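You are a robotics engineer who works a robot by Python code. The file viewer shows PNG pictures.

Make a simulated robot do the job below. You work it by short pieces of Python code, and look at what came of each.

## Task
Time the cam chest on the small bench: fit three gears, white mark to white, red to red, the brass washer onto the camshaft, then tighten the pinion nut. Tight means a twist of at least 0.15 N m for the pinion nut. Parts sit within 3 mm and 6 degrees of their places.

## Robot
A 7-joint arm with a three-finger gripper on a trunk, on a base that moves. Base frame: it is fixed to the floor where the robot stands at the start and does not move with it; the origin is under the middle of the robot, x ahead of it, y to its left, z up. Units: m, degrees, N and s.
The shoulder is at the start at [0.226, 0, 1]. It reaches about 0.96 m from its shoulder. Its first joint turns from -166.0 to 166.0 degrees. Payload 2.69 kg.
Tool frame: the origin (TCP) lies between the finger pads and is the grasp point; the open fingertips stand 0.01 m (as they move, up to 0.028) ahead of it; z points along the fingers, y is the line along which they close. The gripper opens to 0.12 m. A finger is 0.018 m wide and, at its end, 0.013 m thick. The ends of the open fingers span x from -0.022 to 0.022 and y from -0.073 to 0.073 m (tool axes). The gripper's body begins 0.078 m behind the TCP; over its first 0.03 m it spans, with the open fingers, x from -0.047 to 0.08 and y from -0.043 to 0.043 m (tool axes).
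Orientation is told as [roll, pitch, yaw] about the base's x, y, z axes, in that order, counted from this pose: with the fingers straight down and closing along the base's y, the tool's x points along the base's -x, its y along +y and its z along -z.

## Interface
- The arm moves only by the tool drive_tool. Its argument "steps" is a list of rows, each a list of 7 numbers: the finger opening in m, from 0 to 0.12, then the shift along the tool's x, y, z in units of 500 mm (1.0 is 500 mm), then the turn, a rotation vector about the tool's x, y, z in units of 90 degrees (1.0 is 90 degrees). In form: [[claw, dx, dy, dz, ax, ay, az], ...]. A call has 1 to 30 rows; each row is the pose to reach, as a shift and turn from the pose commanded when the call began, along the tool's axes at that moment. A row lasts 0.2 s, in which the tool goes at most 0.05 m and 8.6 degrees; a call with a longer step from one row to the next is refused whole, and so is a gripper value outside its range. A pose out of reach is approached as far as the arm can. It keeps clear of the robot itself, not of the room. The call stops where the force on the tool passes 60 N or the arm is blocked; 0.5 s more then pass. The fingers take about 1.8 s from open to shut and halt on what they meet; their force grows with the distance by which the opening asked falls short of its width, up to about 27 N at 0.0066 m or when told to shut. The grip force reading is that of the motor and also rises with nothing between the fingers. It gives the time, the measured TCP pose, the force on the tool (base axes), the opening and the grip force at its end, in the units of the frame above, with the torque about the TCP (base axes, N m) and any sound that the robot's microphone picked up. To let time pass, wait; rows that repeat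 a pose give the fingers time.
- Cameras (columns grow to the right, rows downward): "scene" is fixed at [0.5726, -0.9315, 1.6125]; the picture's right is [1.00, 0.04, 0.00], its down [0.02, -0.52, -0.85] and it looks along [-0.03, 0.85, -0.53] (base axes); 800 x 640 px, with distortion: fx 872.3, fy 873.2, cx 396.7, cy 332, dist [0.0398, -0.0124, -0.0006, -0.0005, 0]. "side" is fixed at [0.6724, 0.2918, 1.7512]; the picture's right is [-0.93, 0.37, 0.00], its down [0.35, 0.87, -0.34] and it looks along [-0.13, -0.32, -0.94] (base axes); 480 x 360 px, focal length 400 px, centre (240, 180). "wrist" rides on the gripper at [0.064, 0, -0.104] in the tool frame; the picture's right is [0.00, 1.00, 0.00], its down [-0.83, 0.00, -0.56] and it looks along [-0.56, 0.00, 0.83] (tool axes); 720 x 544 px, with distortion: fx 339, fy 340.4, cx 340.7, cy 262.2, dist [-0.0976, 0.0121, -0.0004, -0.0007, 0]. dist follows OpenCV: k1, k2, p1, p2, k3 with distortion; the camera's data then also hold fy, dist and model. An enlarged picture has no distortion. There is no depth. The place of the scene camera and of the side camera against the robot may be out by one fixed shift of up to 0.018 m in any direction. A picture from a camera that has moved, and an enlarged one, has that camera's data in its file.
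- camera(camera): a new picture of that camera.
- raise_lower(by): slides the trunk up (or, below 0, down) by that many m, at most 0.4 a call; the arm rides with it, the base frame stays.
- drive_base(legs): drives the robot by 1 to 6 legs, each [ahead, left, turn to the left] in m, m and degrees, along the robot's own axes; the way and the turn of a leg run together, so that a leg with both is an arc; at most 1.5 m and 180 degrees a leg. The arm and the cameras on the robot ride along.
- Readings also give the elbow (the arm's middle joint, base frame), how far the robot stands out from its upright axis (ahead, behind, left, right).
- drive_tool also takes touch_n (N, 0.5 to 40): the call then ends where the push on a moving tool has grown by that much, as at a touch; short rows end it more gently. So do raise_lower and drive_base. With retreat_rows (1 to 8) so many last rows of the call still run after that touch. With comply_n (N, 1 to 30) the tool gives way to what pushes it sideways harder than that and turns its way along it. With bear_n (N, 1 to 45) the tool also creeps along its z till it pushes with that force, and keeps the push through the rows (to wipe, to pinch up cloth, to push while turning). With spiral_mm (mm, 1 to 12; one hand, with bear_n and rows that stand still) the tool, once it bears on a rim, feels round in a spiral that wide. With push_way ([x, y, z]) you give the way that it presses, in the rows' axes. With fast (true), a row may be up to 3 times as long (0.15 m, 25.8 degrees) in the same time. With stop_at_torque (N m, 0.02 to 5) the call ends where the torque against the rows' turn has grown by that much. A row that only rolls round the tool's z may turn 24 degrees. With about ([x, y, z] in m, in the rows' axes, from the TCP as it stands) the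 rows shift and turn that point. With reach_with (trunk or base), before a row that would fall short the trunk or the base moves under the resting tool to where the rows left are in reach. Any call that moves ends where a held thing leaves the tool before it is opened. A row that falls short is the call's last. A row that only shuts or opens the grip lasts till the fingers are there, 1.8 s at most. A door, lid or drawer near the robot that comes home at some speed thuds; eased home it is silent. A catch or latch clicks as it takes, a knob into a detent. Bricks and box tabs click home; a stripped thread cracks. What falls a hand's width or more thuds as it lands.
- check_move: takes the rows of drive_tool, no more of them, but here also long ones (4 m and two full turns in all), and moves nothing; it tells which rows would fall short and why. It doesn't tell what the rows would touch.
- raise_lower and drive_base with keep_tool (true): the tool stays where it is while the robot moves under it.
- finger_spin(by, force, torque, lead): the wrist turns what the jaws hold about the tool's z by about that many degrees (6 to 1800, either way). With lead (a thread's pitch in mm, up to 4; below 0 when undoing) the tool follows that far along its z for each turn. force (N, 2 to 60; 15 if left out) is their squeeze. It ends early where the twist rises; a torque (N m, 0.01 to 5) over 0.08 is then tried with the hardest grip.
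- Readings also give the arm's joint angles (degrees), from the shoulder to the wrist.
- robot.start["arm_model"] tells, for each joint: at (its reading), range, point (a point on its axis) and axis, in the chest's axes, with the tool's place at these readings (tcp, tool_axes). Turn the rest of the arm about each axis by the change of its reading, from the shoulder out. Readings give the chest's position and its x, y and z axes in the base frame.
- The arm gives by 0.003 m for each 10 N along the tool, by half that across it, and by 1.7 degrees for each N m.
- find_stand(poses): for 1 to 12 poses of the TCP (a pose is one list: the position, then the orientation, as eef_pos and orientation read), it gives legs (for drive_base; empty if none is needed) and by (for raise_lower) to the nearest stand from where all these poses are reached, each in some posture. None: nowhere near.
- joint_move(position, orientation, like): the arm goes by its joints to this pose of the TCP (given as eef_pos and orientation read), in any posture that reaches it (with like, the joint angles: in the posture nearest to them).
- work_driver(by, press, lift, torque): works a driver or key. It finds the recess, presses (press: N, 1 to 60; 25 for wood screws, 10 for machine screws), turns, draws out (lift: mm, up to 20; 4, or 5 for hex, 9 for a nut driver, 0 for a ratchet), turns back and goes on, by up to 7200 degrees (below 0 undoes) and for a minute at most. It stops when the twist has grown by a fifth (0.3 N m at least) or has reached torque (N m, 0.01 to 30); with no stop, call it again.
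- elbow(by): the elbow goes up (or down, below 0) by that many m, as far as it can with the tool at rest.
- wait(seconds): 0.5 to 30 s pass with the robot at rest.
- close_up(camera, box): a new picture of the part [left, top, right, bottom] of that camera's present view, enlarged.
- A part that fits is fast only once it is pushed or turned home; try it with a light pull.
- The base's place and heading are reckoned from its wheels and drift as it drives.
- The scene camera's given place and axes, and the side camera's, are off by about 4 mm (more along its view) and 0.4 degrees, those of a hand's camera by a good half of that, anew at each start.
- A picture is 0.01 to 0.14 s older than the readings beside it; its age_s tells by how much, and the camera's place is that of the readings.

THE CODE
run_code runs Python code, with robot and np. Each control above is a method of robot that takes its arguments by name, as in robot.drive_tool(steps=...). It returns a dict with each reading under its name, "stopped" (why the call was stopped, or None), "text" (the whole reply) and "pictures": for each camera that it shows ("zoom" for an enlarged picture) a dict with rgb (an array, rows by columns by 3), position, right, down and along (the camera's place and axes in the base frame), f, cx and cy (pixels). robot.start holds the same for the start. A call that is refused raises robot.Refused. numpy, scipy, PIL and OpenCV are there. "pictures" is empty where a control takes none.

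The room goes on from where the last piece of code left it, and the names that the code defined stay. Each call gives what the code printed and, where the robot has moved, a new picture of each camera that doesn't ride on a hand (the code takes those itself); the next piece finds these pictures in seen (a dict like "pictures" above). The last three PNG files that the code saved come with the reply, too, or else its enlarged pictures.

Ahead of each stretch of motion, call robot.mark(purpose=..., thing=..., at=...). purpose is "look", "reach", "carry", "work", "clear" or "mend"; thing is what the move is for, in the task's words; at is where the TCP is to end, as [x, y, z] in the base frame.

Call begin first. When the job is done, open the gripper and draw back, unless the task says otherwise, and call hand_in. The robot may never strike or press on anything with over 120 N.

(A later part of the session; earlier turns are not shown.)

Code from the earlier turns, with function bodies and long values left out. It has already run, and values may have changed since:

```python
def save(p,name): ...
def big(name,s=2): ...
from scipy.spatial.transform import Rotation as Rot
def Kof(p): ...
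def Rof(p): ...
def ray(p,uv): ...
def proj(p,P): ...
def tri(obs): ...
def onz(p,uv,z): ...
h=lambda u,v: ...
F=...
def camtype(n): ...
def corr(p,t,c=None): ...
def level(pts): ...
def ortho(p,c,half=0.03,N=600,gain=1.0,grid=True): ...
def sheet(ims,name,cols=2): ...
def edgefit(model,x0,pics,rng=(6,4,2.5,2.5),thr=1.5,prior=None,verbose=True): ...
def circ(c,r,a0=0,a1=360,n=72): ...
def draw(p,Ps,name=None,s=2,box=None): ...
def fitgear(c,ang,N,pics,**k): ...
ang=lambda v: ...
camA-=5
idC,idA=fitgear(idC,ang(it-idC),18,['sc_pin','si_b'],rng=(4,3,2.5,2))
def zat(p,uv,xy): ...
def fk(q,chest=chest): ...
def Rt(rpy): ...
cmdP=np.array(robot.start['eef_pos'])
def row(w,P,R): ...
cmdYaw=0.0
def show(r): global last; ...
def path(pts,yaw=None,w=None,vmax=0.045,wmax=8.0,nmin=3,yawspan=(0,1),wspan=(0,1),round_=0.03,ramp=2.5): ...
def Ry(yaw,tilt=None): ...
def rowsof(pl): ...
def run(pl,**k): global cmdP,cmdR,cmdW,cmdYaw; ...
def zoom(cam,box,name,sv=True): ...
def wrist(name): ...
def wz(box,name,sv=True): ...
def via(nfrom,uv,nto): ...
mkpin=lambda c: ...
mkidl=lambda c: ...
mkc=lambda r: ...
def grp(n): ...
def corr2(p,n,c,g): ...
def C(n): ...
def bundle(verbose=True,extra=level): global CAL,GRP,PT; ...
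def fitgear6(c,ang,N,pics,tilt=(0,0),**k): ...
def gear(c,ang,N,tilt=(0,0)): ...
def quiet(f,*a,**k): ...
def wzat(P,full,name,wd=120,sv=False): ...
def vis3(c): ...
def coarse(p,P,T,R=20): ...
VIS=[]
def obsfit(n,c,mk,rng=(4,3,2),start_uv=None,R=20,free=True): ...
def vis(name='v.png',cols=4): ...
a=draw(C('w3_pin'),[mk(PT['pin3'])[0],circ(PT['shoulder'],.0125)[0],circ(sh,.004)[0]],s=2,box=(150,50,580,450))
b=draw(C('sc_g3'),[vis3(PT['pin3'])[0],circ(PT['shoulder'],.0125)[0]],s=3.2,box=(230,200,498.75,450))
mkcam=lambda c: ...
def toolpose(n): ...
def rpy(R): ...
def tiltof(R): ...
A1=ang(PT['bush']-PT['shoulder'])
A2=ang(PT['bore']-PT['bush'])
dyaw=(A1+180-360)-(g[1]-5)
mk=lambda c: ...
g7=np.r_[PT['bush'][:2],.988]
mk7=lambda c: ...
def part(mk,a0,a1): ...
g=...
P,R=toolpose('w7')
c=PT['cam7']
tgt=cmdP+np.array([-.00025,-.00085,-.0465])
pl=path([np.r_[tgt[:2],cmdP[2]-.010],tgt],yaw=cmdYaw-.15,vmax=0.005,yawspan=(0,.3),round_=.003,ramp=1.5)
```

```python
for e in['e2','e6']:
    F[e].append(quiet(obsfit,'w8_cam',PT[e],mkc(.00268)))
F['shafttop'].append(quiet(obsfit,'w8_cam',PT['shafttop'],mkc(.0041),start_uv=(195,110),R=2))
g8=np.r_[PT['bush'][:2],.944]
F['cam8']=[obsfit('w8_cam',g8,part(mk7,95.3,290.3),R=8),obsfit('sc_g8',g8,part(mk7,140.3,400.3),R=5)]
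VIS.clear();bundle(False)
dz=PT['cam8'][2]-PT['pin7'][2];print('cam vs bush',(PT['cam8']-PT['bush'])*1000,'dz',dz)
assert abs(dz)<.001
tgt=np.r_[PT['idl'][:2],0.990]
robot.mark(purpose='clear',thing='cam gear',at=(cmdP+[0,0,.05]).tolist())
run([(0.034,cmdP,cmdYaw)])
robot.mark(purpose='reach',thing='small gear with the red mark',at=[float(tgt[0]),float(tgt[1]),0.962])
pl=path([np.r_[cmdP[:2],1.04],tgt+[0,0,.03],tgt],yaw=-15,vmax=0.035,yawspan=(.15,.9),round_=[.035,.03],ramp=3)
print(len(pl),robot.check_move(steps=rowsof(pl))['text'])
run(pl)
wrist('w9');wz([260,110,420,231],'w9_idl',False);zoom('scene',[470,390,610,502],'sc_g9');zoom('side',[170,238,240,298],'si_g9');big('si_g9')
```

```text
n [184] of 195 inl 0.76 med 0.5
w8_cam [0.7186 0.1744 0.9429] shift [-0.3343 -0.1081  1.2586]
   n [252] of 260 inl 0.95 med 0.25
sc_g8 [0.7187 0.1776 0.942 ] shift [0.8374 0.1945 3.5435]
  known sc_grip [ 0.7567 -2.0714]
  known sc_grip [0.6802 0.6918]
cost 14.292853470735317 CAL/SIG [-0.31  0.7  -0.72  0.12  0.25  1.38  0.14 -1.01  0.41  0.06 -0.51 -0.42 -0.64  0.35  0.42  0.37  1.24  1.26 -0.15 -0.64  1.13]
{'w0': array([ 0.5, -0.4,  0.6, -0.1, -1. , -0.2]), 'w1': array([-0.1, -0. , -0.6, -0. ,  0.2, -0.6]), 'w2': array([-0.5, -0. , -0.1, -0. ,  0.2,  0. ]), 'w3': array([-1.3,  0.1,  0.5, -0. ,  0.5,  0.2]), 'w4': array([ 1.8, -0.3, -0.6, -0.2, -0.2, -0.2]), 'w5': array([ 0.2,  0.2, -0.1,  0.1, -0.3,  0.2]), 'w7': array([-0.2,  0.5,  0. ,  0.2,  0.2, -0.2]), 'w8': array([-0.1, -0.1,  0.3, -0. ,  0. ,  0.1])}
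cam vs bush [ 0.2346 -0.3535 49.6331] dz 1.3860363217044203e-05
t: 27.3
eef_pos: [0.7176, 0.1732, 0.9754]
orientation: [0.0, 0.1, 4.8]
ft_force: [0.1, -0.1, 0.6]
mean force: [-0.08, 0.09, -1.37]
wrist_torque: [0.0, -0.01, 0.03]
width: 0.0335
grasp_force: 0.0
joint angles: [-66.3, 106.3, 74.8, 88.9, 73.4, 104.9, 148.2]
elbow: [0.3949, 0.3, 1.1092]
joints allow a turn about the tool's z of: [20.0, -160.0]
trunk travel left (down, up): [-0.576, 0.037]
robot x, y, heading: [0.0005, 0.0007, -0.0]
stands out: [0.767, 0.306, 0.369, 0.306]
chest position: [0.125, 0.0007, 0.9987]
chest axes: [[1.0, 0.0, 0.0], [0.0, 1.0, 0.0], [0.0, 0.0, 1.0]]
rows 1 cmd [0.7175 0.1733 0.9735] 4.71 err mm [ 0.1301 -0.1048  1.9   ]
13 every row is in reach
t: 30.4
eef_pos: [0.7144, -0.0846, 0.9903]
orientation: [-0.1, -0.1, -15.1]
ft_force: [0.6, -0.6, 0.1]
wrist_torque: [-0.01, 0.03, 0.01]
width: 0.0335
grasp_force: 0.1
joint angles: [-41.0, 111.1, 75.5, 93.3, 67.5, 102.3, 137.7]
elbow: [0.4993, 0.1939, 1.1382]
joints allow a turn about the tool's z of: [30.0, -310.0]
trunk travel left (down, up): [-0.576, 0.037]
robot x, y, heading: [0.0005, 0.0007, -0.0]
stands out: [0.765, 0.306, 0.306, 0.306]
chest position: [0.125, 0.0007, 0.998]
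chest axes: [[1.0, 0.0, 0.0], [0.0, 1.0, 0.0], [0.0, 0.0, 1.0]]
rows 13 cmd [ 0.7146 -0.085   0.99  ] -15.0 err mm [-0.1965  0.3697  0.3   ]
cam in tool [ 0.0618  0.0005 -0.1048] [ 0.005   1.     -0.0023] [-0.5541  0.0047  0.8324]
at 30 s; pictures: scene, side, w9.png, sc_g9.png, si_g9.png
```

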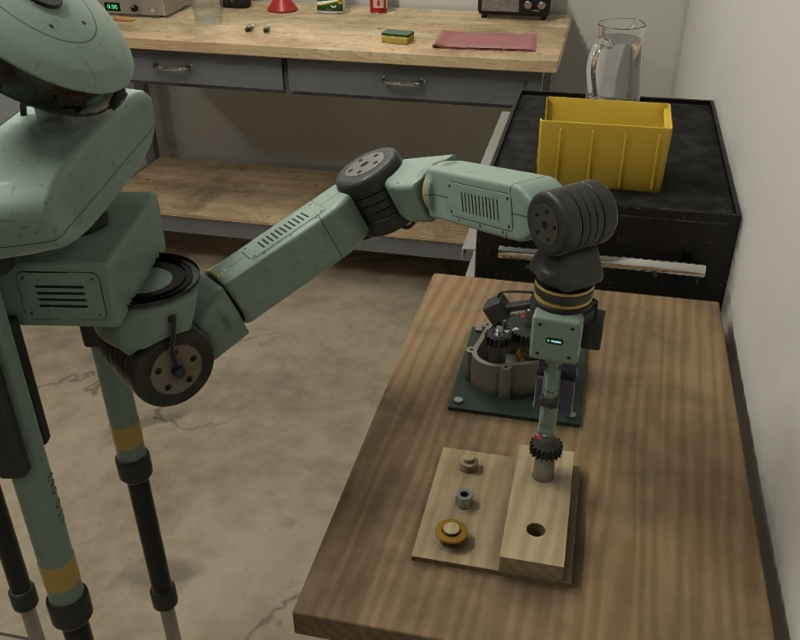

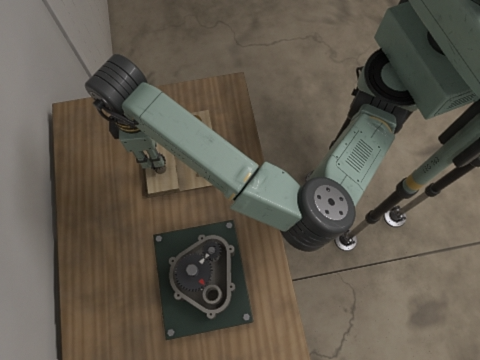

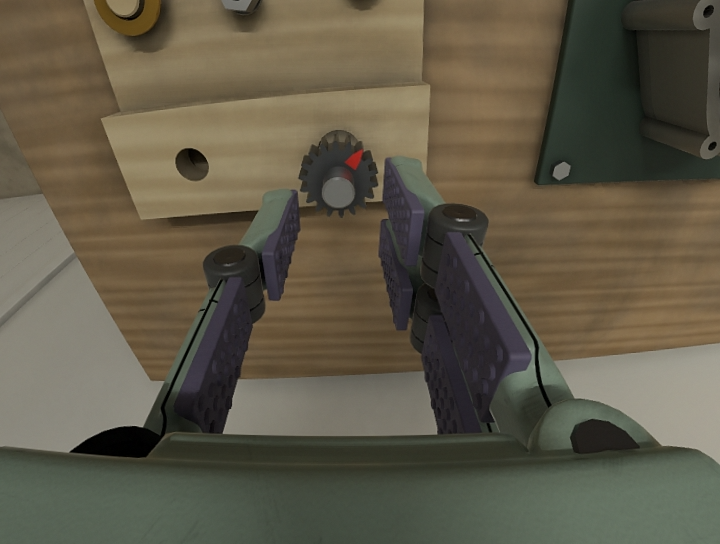

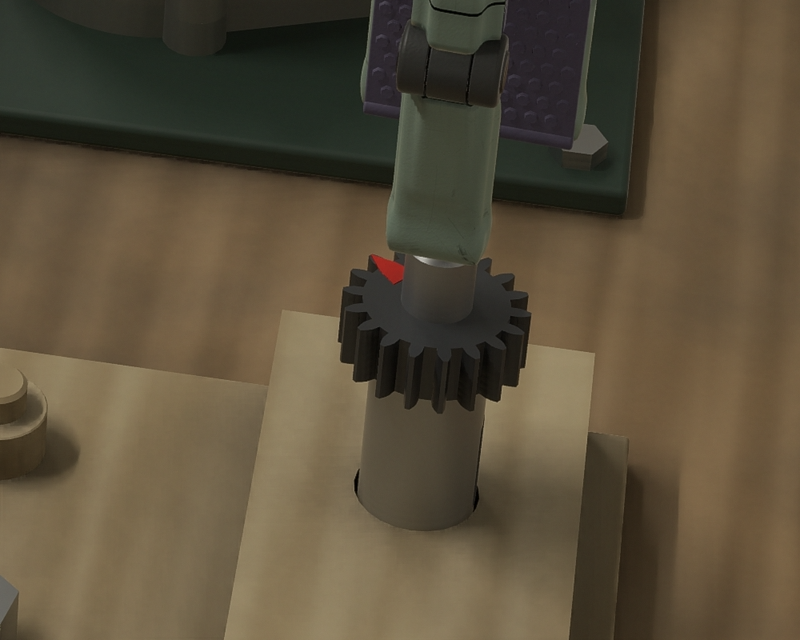

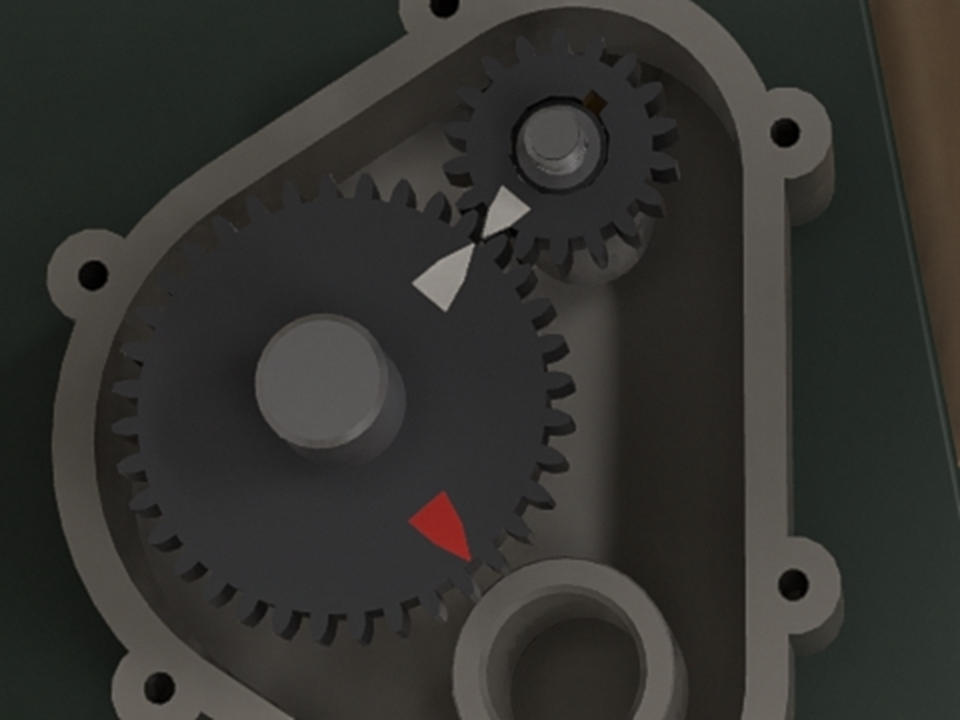

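```python
mkidl=lambda c:gear(c,np.radians(idA),18)
F['idl'].append(obsfit('w9_idl',PT['idl'],mkidl))
wzat(PT['e5'],'w9','w9_e5');F['e5'].append(obsfit('w9_e5',PT['e5'],mkc(.00268)))
vis();bundle(False)
print(fitgear6(PT['idl'],idA,18,['w9_idl'],rng=(4,3,2)),PT['idl'])
print('cam',fitgear6(PT['cam8'],A1+185,36,['si_g9'],rng=(3,2,2)))
P,R=toolpose('w9');print('idl in tool',R.T@(PT['idl']-P)*1000,(P-cmdP)*1000,tiltof(R))
# fingertip silhouette check
pts=[P+R@np.array([x,.0175,z]) for x in np.linspace(-.022,.022,23) for z in(.024,.028)]
draw(C('sc_g9'),[np.array(pts)],'o1.png',s=4,box=(350,60,610,180));
```

```text
n [170] of 180 inl 0.92 med 0.25
w9_idl [ 0.7158 -0.0846  0.9325] shift [0.722  0.1547 1.7231]
   n [72] of 72 inl 1.0 med 0.24
w9_e5 [0.7528 0.1319 0.9134] shift [-1.1903  1.0284 -1.0234]
  known sc_grip [ 0.2909 -2.2549]
  known sc_grip [0.4336 0.6077]
cost 15.172239851395691 CAL/SIG [-0.28  0.67 -0.67  0.18  0.2   1.38  0.08 -1.09  0.34  0.09 -0.55 -0.34 -0.7   0.37  0.3   0.25  1.28  1.21 -0.08 -0.56  1.01]
{'w0': array([ 0.7, -0.3,  0.6, -0.1, -1.1, -0.3]), 'w1': array([-0.1,  0.1, -0.6, -0.1,  0.2, -0.5]), 'w2': array([-0.5,  0.1, -0.1,  0. ,  0.2,  0.1]), 'w3': array([-1.2,  0.1,  0.5,  0. ,  0.4,  0.3]), 'w4': array([ 1.9, -0.2, -0.6, -0.1, -0.3, -0.2]), 'w5': array([ 0.3,  0. , -0.1,  0.1, -0.4,  0.3]), 'w7': array([-0.1,  0.6, -0. ,  0.3,  0.1, -0.2]), 'w8': array([-0. ,  0.1,  0.3,  0. , -0. ,  0.1]), 'w9': array([-0.7, -0.5,  0.1, -0.1,  0.3,  0. ])}
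   n [170] of 180 inl 0.94 med 0.25
(array([ 0.7153, -0.085 ,  0.9327]), np.float64(129.29227130777565), array([0.0753, 0.0792])) [ 0.7148 -0.0849  0.9339]
   n [307] of 360 inl 0.9 med 0.25
cam (array([0.7184, 0.1738, 0.9414]), np.float64(214.39226952842324), array([0.2138, 0.1229]))
idl in tool [ 0.7838 -1.0336 56.9086] [1.2677 0.8191 0.8001] [0.0067 0.0446]
at 30 s; pictures: v.png, o1.png
```

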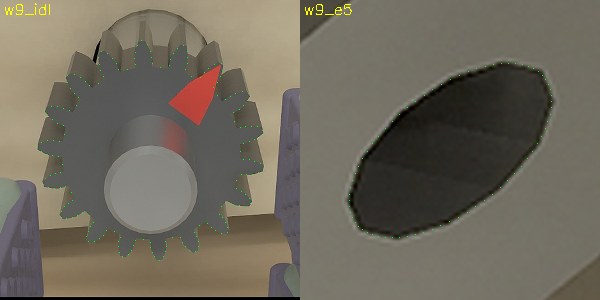

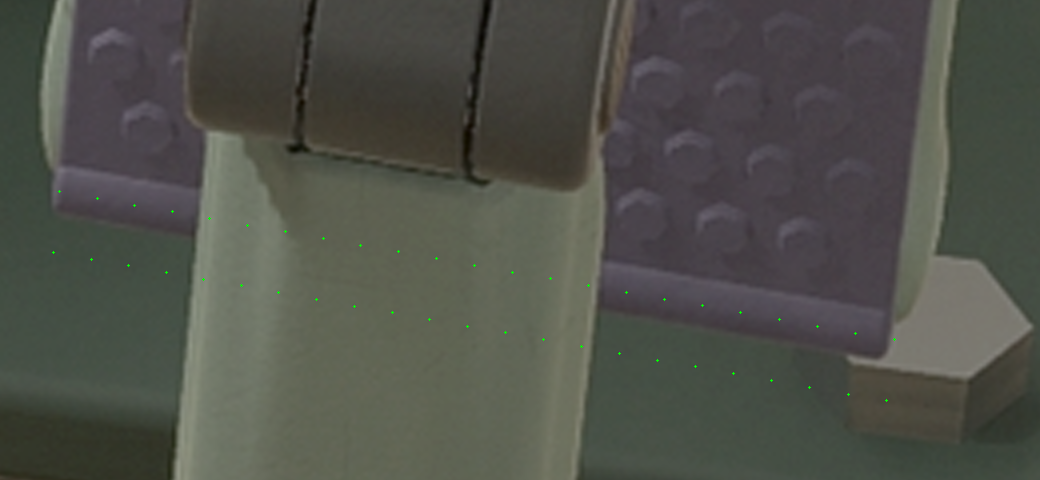

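```python
d=PT['idl']-(P+R@np.array([0,.0005,.02]));print(d*1000)
tgt=np.r_[(cmdP+d*0.85)[:2],0.9617]
robot.mark(purpose='reach',thing='small gear with the red mark',at=tgt.tolist())
pl=path([tgt],w=0.027,vmax=0.013,ramp=2)+[(0.0,tgt,cmdYaw)]
run(pl)
wrist('w10');wz([240,120,440,271],'w10_idl');zoom('scene',[470,390,610,502],'sc_g10');
```

```text
[ -1.1846  -1.2725 -36.9079]
t: 32.5
eef_pos: [0.7125, -0.0852, 0.9615]
orientation: [-0.1, 0.0, -15.0]
ft_force: [-0.5, 0.4, 0.1]
wrist_torque: [0.02, 0.01, 0.01]
width: 0.0147
grasp_force: 26.6
joint angles: [-41.7, 109.0, 77.1, 96.5, 69.3, 99.9, 136.3]
elbow: [0.4991, 0.2006, 1.1216]
joints allow a turn about the tool's z of: [40.0, -310.0]
trunk travel left (down, up): [-0.576, 0.037]
robot x, y, heading: [0.0005, 0.0007, -0.0]
stands out: [0.762, 0.306, 0.306, 0.306]
chest position: [0.125, 0.0007, 0.998]
chest axes: [[1.0, 0.0, 0.0], [0.0, 1.0, 0.0], [0.0, 0.0, 1.0]]
rows 6 cmd [ 0.7136 -0.0861  0.9617] -15.0 err mm [-1.0897  0.8513 -0.2   ]
cam in tool [ 0.063   0.0001 -0.1047] [ 0.0038  1.     -0.0004] [-0.5557  0.0025  0.8314]
at 33 s; pictures: scene, side, w10.png, w10_idl.png, sc_g10.png
```

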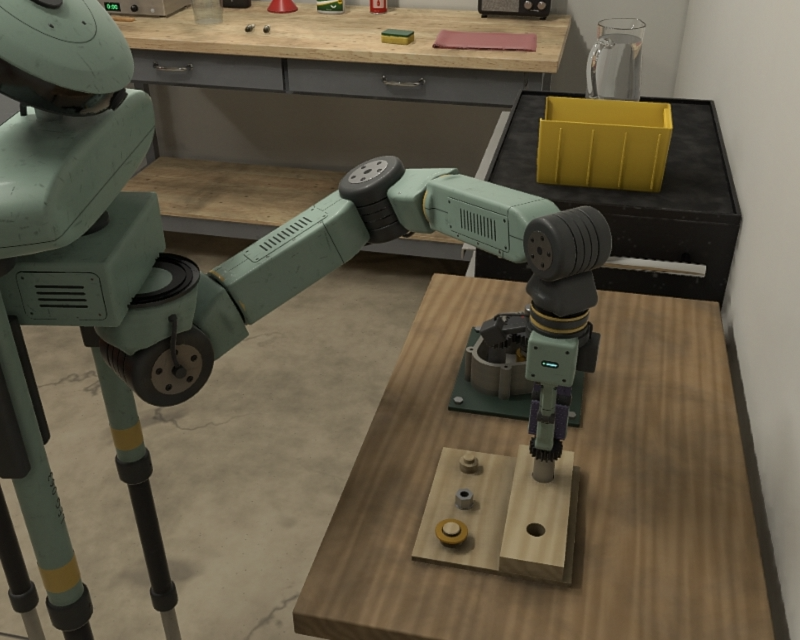

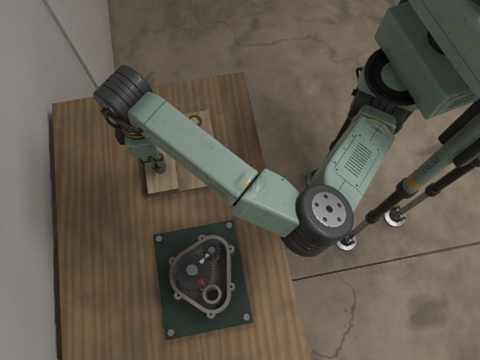

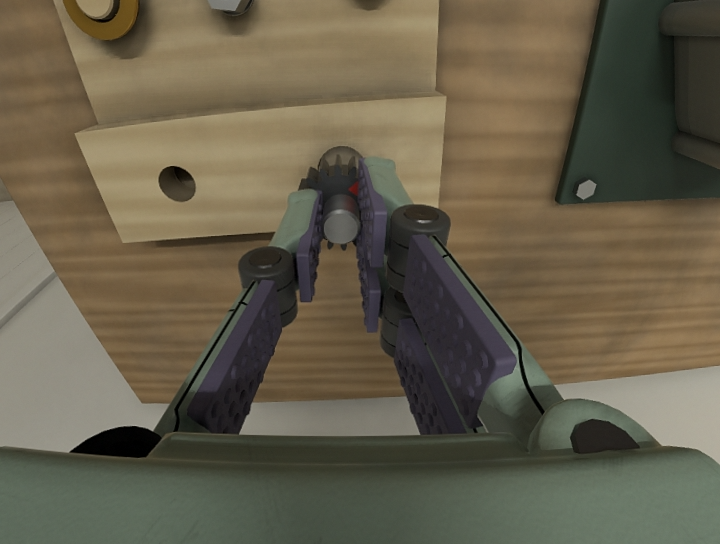

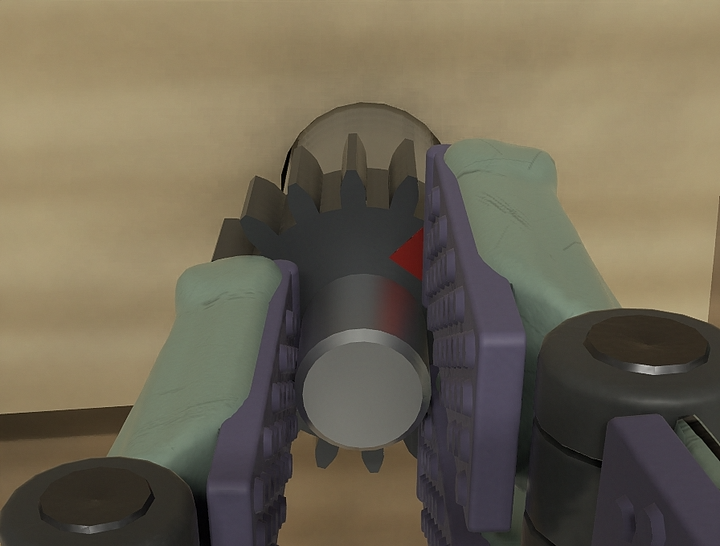

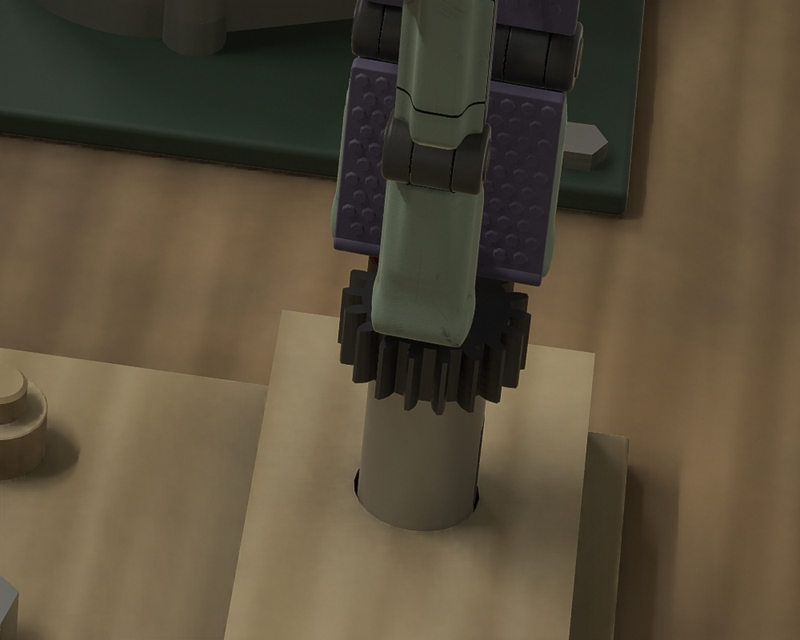

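```python
A2=ang(PT['bore']-PT['bush']);dyaw=A2+180-129.25;print(dyaw)
tgt=np.r_[PT['bore'][:2]-[.0002,.0005],1.05]
robot.mark(purpose='carry',thing='small gear with the red mark',at=[float(tgt[0]),float(tgt[1]),0.971])
pl=path([np.r_[cmdP[:2],1.085],np.r_[tgt[:2],1.102],tgt],yaw=cmdYaw+dyaw,vmax=0.028,yawspan=(.09,.97),round_=[.075,.038],ramp=3)
t=robot.check_move(steps=rowsof(pl))['text'];print(len(pl),t)
assert len(pl)<=30 and t.startswith('every')
run(pl)
wrist('w11');wz([200,40,480,252],'w11_idl');zoom('scene',[450,250,590,362],'sc_g11');
```

```text
160.03000399356984
25 every row is in reach
t: 37.9
eef_pos: [0.6996, 0.2259, 1.0494]
orientation: [0.1, -0.1, 144.9]
ft_force: [-1.6, 0.1, -1.1]
wrist_torque: [0.04, -0.01, -0.03]
width: 0.0147
grasp_force: 27.3
joint angles: [-71.4, 119.0, 79.0, 79.9, 62.4, 104.5, 20.2]
elbow: [0.3583, 0.2842, 1.1799]
joints allow a turn about the tool's z of: [150.0, 0.0]
trunk travel left (down, up): [-0.576, 0.037]
robot x, y, heading: [0.0005, 0.0007, -0.0]
stands out: [0.777, 0.306, 0.358, 0.306]
chest position: [0.1251, 0.0008, 0.9985]
chest axes: [[1.0, 0.0, -0.0002], [0.0, 1.0, -0.0001], [0.0002, 0.0001, 1.0]]
rows 25 cmd [0.6998 0.2255 1.05  ] 145.03 err mm [-0.214   0.4482 -0.6   ]
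cam in tool [ 0.0643 -0.001  -0.1056] [0.0054 1.     0.0001] [-0.5549  0.0028  0.832 ]
at 38 s; pictures: scene, side, w11.png, w11_idl.png, sc_g11.png
```

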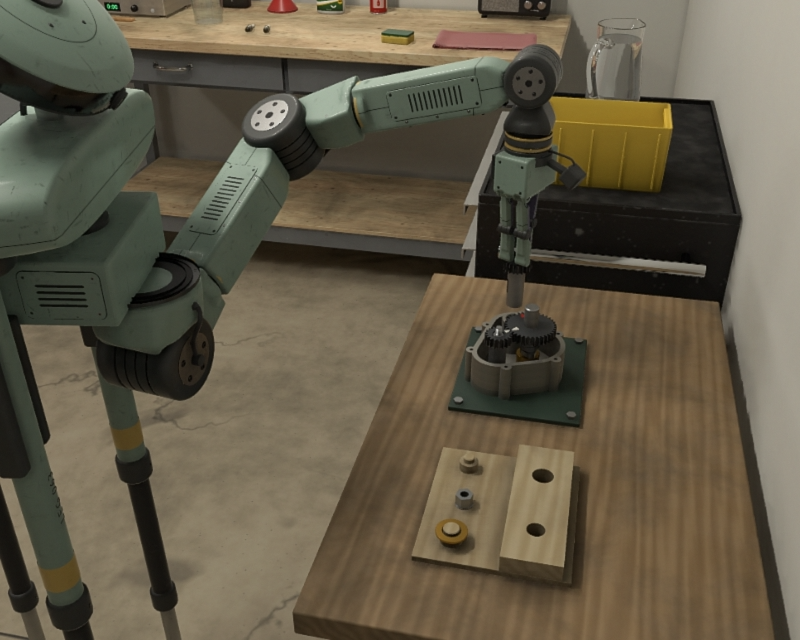

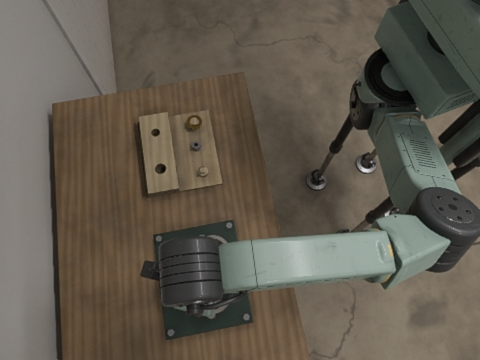

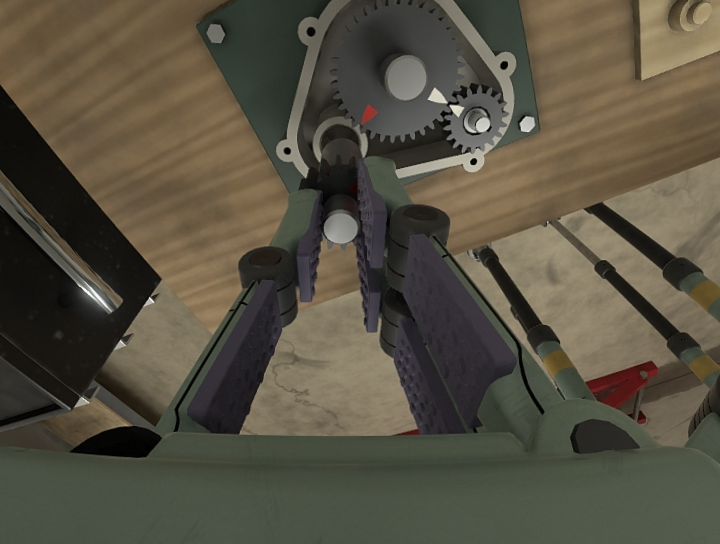

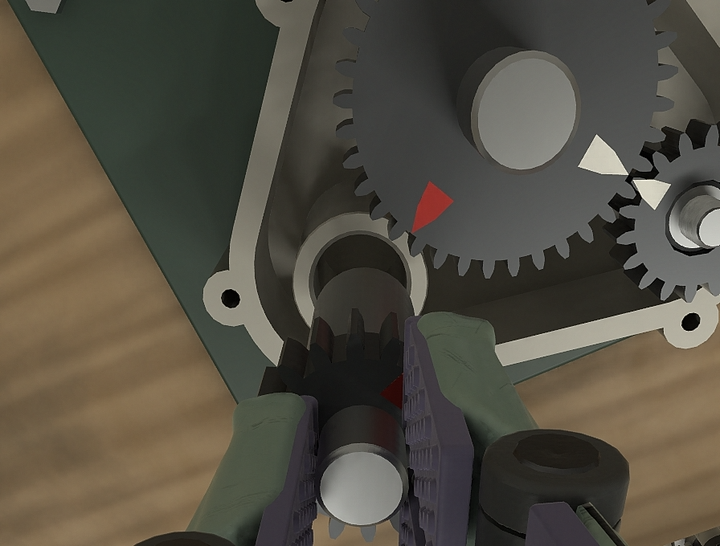

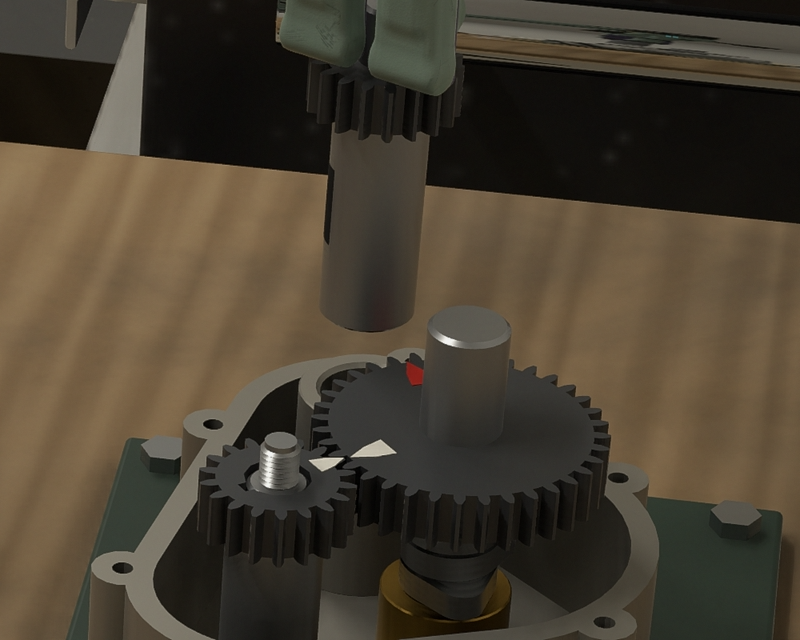

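```python
for e in['e1','e4','e6']:
    wzat(PT[e],'w11','w11_'+e);F[e].append(quiet(obsfit,'w11_'+e,PT[e],mkc(.00268)))
wz([240,120,440,271],'w11_z',False);wz([290,0,510,166],'w11_cam',False)
mk7=lambda c:gear(c,np.radians(214.3),36)
F['cam11']=[obsfit('w11_cam',PT['cam8'],mk7,R=10),obsfit('sc_g11',PT['cam8'],mk7,R=4),obsfit('si_g9',PT['cam8'],mk7,R=3)]
F['camtop11']=[quiet(obsfit,n,PT['cam8']+[0,0,.03],mkc(.0094),R=0,start_uv=uv,rng=(2,2),free=False) for n,uv in(('sc_g11',(469,323)),('w11_idl',(527,111)),('si_g9',h(319,378)))]
bundle(False)
P,R=toolpose('w11');g11=P+R@np.array([0,.0005,.0282]);print(P-cmdP,tiltof(R))
mk11=lambda c:gear(c,np.radians(A2+180),18)
def two(f1,f2): return lambda c:tuple(np.vstack(x) for x in zip(f1(c),f2(c)))
vw=two(part(mk11,300.3,378.3),part(mk11,125.3,158.3))
F['idl11']=[obsfit('w11_z',g11,vw,R=8,free=False),obsfit('sc_g11',g11,part(mk11,180.3,280.3),R=5,free=False)]
vis(cols=4);bundle(False)
c=PT['idl11'];print('offset',(c-PT['bore'])*1000,'in tool',R.T@(c-P)*1000)
def mod(x,i):
    m=lambda c:gear(c,x[3],18)
    return (two(part(m,300.3,378.3),part(m,120.3,158.3)) if i==0 else part(m,180.3,280.3))(x[:3])
x=edgefit(mod,np.r_[c,np.radians(A2+180)],[C('w11_z'),C('sc_g11')],rng=(3,2,2),thr=1);print(x[:3],np.degrees(x[3])-180)
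print('cam',fitgear6(PT['cam11'],214.3,36,['w11_cam'],rng=(3,2,2)),(PT['cam11']-PT['bush'])*1000,(PT['camtop11']-PT['bush'])*1000,ang(PT['bore']-PT['cam11']))
cs=[circ(c-[0,0,.073],.0125)[0],circ(PT['bore']+[0,0,.0005],.0184)[0]]
a=draw(C('sc_g11'),cs,s=4,box=(280,250,460,430));b=draw(C('w11_z'),cs,s=3,box=(240,0,480,240));sheet([a,b],'o1.png')
```

```text
n [323] of 360 inl 0.8 med 0.54
w11_cam [0.719  0.174  0.9438] shift [-0.3121 -0.7337 -0.3075]
   n [318] of 360 inl 0.95 med 0.25
sc_g11 [0.7187 0.1778 0.9419] shift [ 0.6306 -0.0987  4.1093]
   n [302] of 360 inl 0.89 med 0.26
si_g9 [0.7184 0.1738 0.9412] shift [-0.3162  0.6702  2.7487]
  known sc_grip [ 0.401  -1.9452]
  known sc_grip [0.2748 0.7928]
cost 16.569249994687095 CAL/SIG [-0.3   0.69 -0.67  0.08  0.19  1.37  0.06 -0.97  0.38  0.01 -0.5  -0.35 -0.7   0.35  0.43  0.32  1.31  1.3  -0.13 -0.76  1.14]
{'w0': array([ 0.5, -0.2,  0.6,  0.1, -1. , -0.2]), 'w1': array([ 0. , -0. , -0.5, -0.2,  0.2, -0.6]), 'w11': array([-0.5,  0.1, -0.7,  0.3,  0.1, -0.2]), 'w2': array([-0.4, -0.1, -0.1, -0.1,  0.2,  0. ]), 'w3': array([-1.2,  0.2,  0.6,  0. ,  0.4,  0.3]), 'w4': array([ 1.9, -0.1, -0.5, -0.1, -0.3, -0.2]), 'w5': array([ 0.6, -0. , -0.2,  0. , -0.5,  0.2]), 'w7': array([-0. ,  0.6,  0.1,  0.3,  0.1, -0.2]), 'w8': array([ 0.1,  0.1,  0.5, -0. , -0.1,  0.1]), 'w9': array([-0.8, -0.5,  0.2,  0. ,  0.4,  0.1])}
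[0.0003 0.0006 0.0003] [0.0107 0.0791]
   n [39] of 56 inl 0.74 med 0.72
w11_z [0.6991 0.2266 1.0226] shift [-0.3334  1.1767  0.1477]
   n [45] of 50 inl 0.87 med 0.24
sc_g11 [0.6983 0.2259 1.0223] shift [-1.4985 -0.3441  0.132 ]
  known sc_grip [ 0.3103 -1.7481]
  known sc_grip [0.1347 0.8983]
cost 17.009253585036813 CAL/SIG [-0.29  0.7  -0.68  0.08  0.19  1.38  0.06 -0.97  0.46  0.01 -0.5  -0.36 -0.67  0.36  0.45  0.33  1.33  1.32 -0.04 -0.79  1.15]
{'w0': array([ 0.6, -0.2,  0.7,  0.2, -1.1, -0.1]), 'w1': array([ 0. , -0.1, -0.6, -0.1,  0.2, -0.6]), 'w11': array([-0.6,  0.1, -0.5,  0.4, -0.1, -0.1]), 'w2': array([-0.4, -0.1, -0.1, -0.1,  0.2,  0. ]), 'w3': array([-1.2,  0.2,  0.6,  0. ,  0.4,  0.2]), 'w4': array([ 1.9, -0.2, -0.6, -0.1, -0.3, -0.2]), 'w5': array([ 0.6, -0. , -0.2, -0. , -0.4,  0.2]), 'w7': array([ 0. ,  0.6,  0.1,  0.3,  0.1, -0.2]), 'w8': array([ 0.1,  0.1,  0.4, -0. , -0.1,  0.1]), 'w9': array([-0.9, -0.5,  0.2,  0. ,  0.4,  0.1])}
offset [-1.7725  0.8679 98.9122] in tool [-1.6724  0.1828 28.6844]
Traceback (most recent call last):
  File "code34", line 19, in <module>
    x=edgefit(mod,np.r_[c,np.radians(A2+180)],[C('w11_z'),C('sc_g11')],rng=(3,2,2),thr=1);print(x[:3],np.degrees(x[3])-180)
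  File "code9", line 20, in edgefit
    s_=least_squares(res,x,loss='cauchy',f_scale=0.7,x_scale=1e-3);x=s_.x
  File "code9", line 18, in res
    r=[(((proj(p,model(x,i)[0])-obs[i][1])*obs[i][2]).sum(1))[obs[i][0]] for i,p in enumerate(pics)]
          ~~~~~~~~~~~~~~~~~~~~~^~~~~~~~~~
ValueError: operands could not be broadcast together with shapes (60,2) (58,2)
at 38 s; pictures: v.png
```

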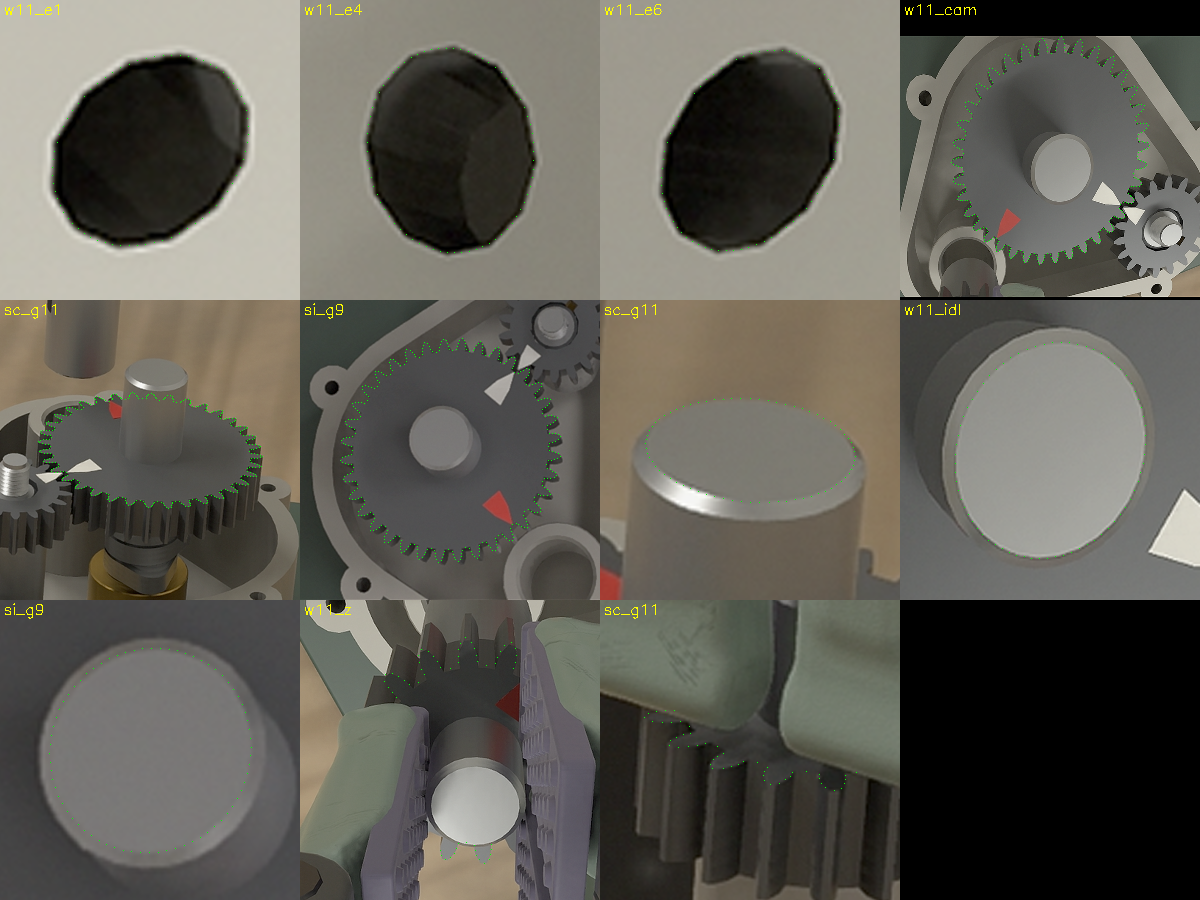

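```python
P0_,_=mk11(c);aa=np.degrees(np.arctan2(P0_[:,1]-c[1],P0_[:,0]-c[0]))%360
m0=(aa>300)|(aa<18)|((aa>120)&(aa<158));m1=(aa>180)&(aa<280)
def body(x,i):
    Rr=Rot.from_rotvec([x[4],x[5],0]).as_matrix();P,T=gear(np.zeros(3),x[3],18);m=m0 if i==0 else m1;L=[(P[m],T[m])]
    if i==0: L+=[circ([0,0,x[7]],x[8]),circ([0,0,-.073],x[6],270,385,40)]
    else:
        a=np.radians(ang(c-C('sc_g11')['position'])+90);zz=np.linspace(-.07,-.025,25)
        for s in(1,-1): L.append((np.c_[np.full(25,s*x[6]*np.cos(a)),np.full(25,s*x[6]*np.sin(a)),zz],np.tile([0,0,1.],(25,1))))
        L.append(circ([0,0,-.073],x[6],180,350,40))
    return np.vstack([l[0] for l in L])@Rr.T+x[:3],np.vstack([l[1] for l in L])@Rr.T
x=edgefit(body,np.r_[c,np.radians(A2+180),0,0,.0125,.016,.0063],[C('w11_z'),C('sc_g11')],rng=(6,4,3,2,2),thr=1);print(x,np.degrees(x[3])-180,np.degrees(x[4:6]))
bot=x[:3]+Rot.from_rotvec([x[4],x[5],0]).apply([0,0,-.074]);print('top',(x[:3]-PT['bore'])*1000,'bottom',(bot-PT['bore'])*1000);x11=x
print('cam',fitgear6(PT['cam11'],214.3,36,['w11_cam'],rng=(3,2,2)),(PT['cam11']-PT['bush'])*1000,(PT['camtop11']-PT['bush'])*1000,ang(PT['bore']-PT['cam11']))
cs=[circ(PT['bore']+[0,0,.0005],.0184)[0]]
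a=draw(C('sc_g11'),cs+[body(x,1)[0]],s=2,box=(200,40,560,400));b=draw(C('w11_z'),cs+[body(x,0)[0]],s=1.5,box=(120,0,600,480));sheet([a,b],'o1.png')
```

```text
n [167, 137] of 170 inl 0.91 med 0.25
[ 0.6985  0.227   1.0214  5.0428 -0.0075  0.0038  0.0125  0.0161  0.0065] 108.92961805346187 [-0.432   0.2185]
top [-1.9092  0.9592 98.7357] bottom [-2.1914  0.4013 24.7383]
   n [340] of 360 inl 0.78 med 0.25
cam (array([0.7185, 0.1743, 0.9433]), np.float64(214.4180241143825), array([-0.1058,  0.0655])) [ 0.2542 -0.301  49.6888] [ 0.2524 -0.3631 79.8443] 109.37687020194645
at 38 s; pictures: o1.png
```

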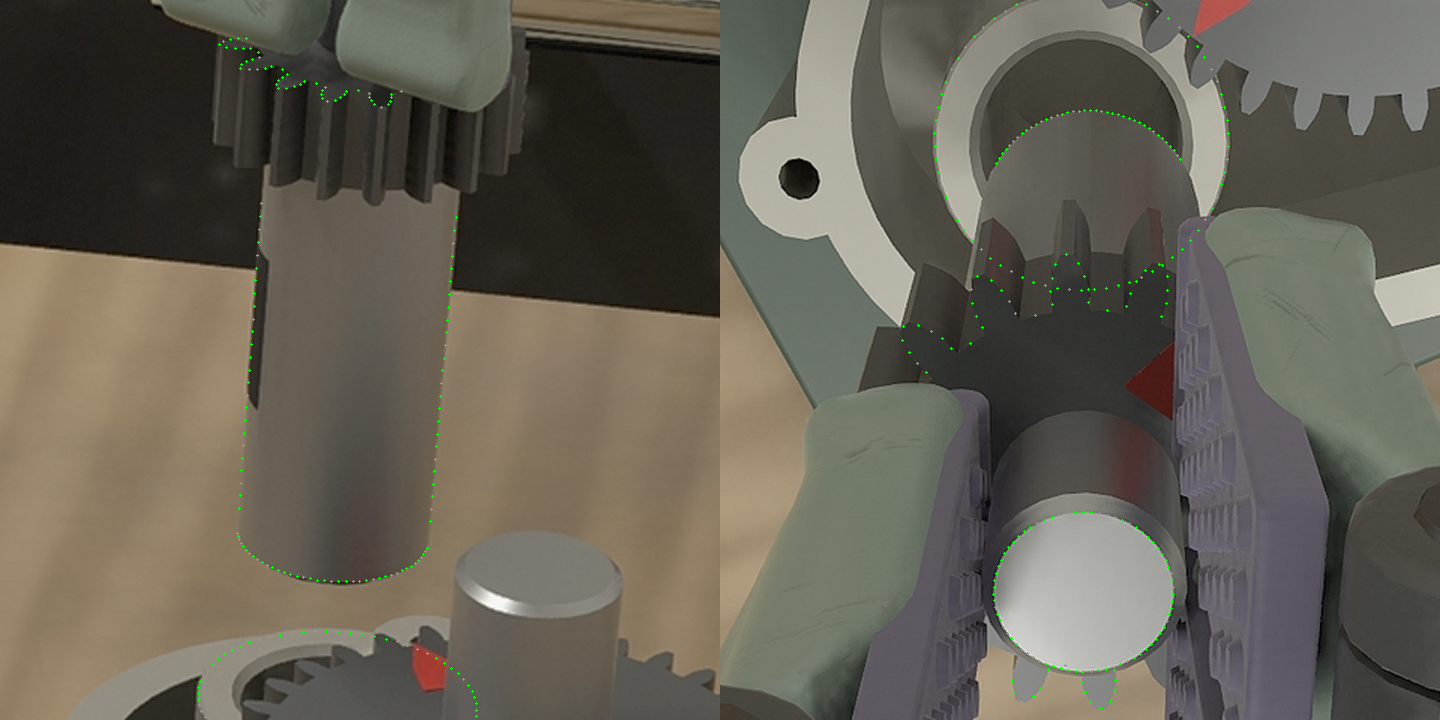

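```python
TILT=np.array([.3,-.15])
tgt=cmdP+np.array([.0019,-.0010,-.0787])
robot.mark(purpose='carry',thing='small gear with the red mark',at=tgt.tolist())
pl=path([np.r_[tgt[:2],cmdP[2]-.013],tgt],yaw=cmdYaw+.35,vmax=0.005,yawspan=(0,.3),round_=.003,ramp=1.5)
run(pl,touch_n=10)
wrist('w12');wz([260,20,560,247],'w12_z');zoom('scene',[450,250,590,362],'sc_g12');
```

```text
t: 41.9
eef_pos: [0.7003, 0.2254, 0.972]
orientation: [-0.2, -0.3, 145.4]
ft_force: [-0.2, 0.2, 0.0]
wrist_torque: [0.03, -0.01, -0.02]
width: 0.0147
grasp_force: 27.1
joint angles: [-73.4, 113.8, 82.8, 88.6, 66.6, 97.4, 16.4]
elbow: [0.3535, 0.3054, 1.1489]
joints allow a turn about the tool's z of: [160.0, -40.0]
trunk travel left (down, up): [-0.576, 0.037]
robot x, y, heading: [0.0005, 0.0007, -0.0]
stands out: [0.779, 0.306, 0.375, 0.306]
chest position: [0.125, 0.0007, 0.9985]
chest axes: [[1.0, 0.0, 0.0], [0.0, 1.0, 0.0], [0.0, 0.0, 1.0]]
rows 18 cmd [0.7017 0.2245 0.9713] 145.38 err mm [-1.414   0.9482  0.7   ]
cam in tool [ 0.0653  0.001  -0.1056] [0.0039 1.     0.0016] [-0.5558  0.0009  0.8313]
at 42 s; pictures: scene, side, w12.png, w12_z.png, sc_g12.png
```

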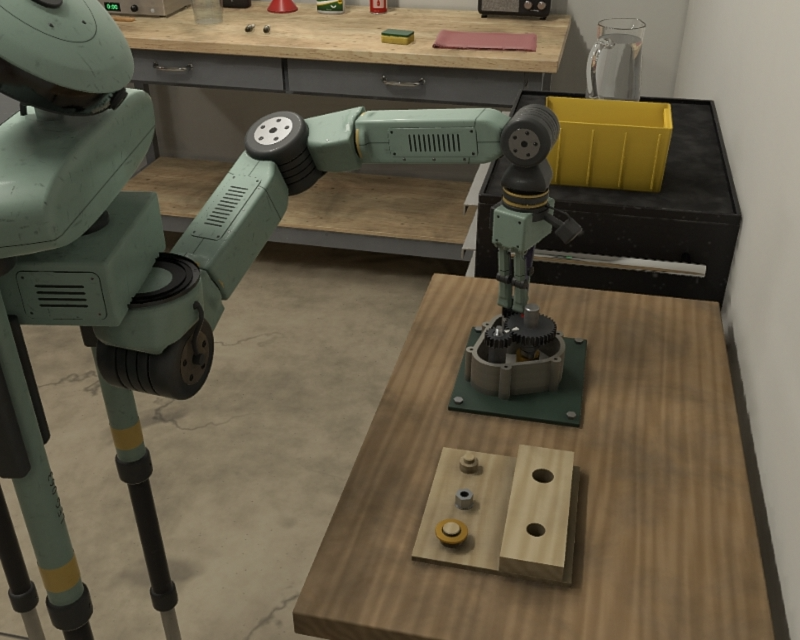

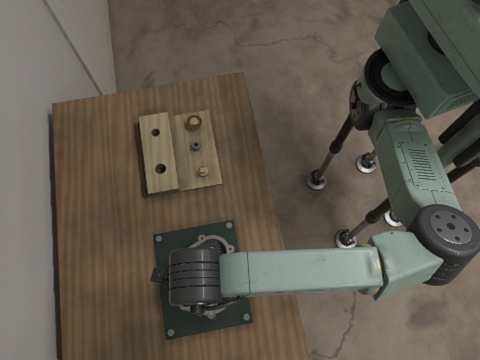

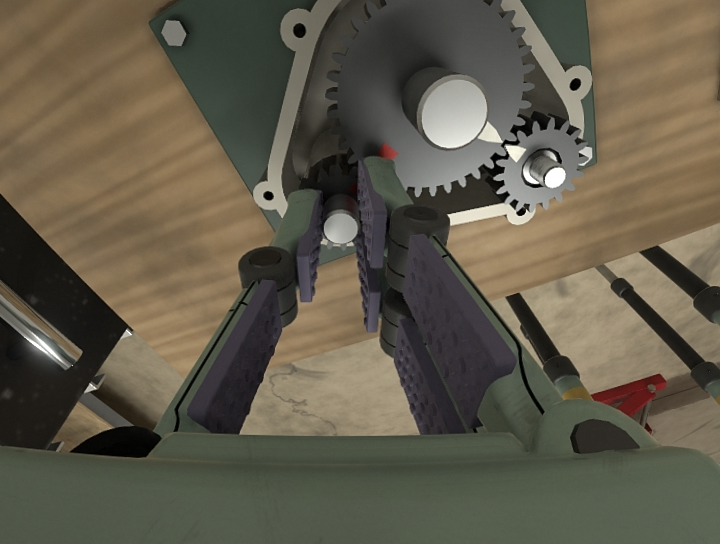

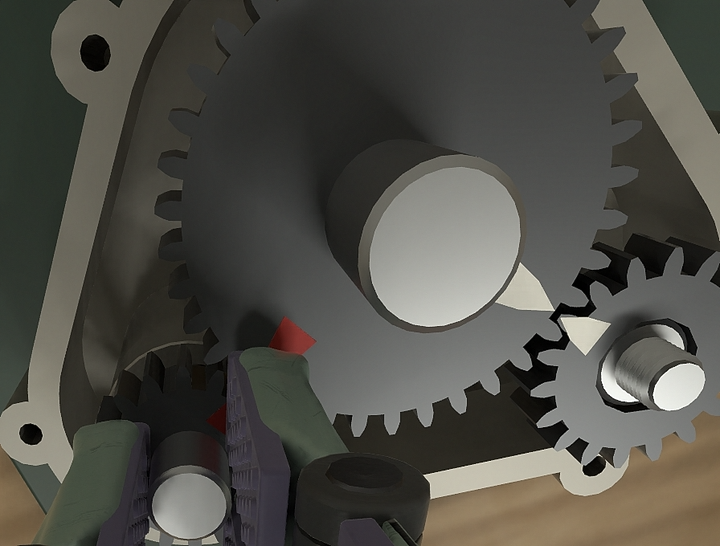

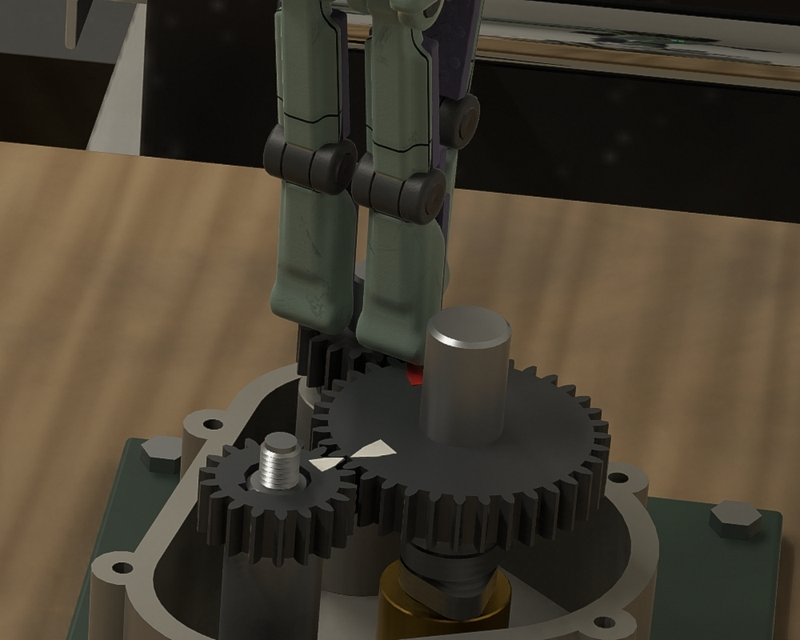

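```python
robot.mark(purpose='clear',thing='small gear with the red mark',at=(cmdP+[0,0,.05]).tolist())
run([(0.027,cmdP,cmdYaw)])
TILT=np.zeros(2)
tgt=np.r_[PT['washer'][:2],0.928]
robot.mark(purpose='reach',thing='brass washer',at=[float(tgt[0]),float(tgt[1]),0.895])
pl=path([np.r_[cmdP[:2],1.045],np.r_[tgt[:2],0.985],tgt],yaw=122,w=0.056,vmax=0.04,yawspan=(.15,.9),wspan=(.2,.8),round_=[.035,.055],ramp=3.5)
t=robot.check_move(steps=rowsof(pl))['text'];print(len(pl),t);assert t.startswith('every')
run(pl)
wrist('w13');wz([260,110,420,231],'w13_z',False);zoom('scene',[390,470,530,582],'sc_g13');zoom('side',[165,238,245,310],'si_g13');big('si_g13')
```

```text
t: 42.4
eef_pos: [0.7003, 0.2254, 0.9719]
orientation: [-0.4, -0.3, 145.4]
ft_force: [0.9, 0.3, -0.1]
mean force: [-0.38, 0.02, 0.15]
wrist_torque: [-0.01, 0.0, 0.01]
width: 0.0267
grasp_force: 0.1
joint angles: [-73.4, 113.8, 82.7, 88.7, 66.6, 97.4, 16.4]
elbow: [0.3535, 0.3054, 1.1489]
joints allow a turn about the tool's z of: [160.0, -40.0]
trunk travel left (down, up): [-0.576, 0.037]
robot x, y, heading: [0.0005, 0.0007, -0.0]
stands out: [0.779, 0.306, 0.376, 0.306]
chest position: [0.125, 0.0007, 0.9985]
chest axes: [[1.0, 0.0, 0.0], [0.0, 1.0, 0.0], [0.0, 0.0, 1.0]]
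rows 1 cmd [0.7017 0.2245 0.9713] 145.38 err mm [-1.414   0.9482  0.6   ]
17 every row is in reach
t: 46.1
eef_pos: [0.6009, -0.174, 0.9283]
orientation: [-0.3, -0.1, 122.1]
ft_force: [0.4, 0.2, -0.3]
wrist_torque: [0.02, -0.01, -0.01]
width: 0.0559
grasp_force: 0.0
joint angles: [-36.7, 108.2, 75.4, 115.3, 67.5, 94.8, -24.0]
elbow: [0.5202, 0.1759, 1.1202]
joints allow a turn about the tool's z of: [200.0, -150.0]
trunk travel left (down, up): [-0.576, 0.037]
robot x, y, heading: [0.0005, 0.0007, -0.0]
stands out: [0.658, 0.306, 0.306, 0.306]
chest position: [0.125, 0.0007, 0.9985]
chest axes: [[1.0, 0.0, 0.0], [0.0, 1.0, 0.0], [0.0, 0.0, 1.0]]
rows 17 cmd [ 0.6008 -0.1752  0.928 ] 122.0 err mm [0.1233 1.1637 0.3   ]
cam in tool [ 0.0647 -0.0015 -0.1036] [ 0.0033  1.     -0.0021] [-0.5533  0.0037  0.8331]
at 46 s; pictures: scene, side, w13.png, sc_g13.png, si_g13.png
```

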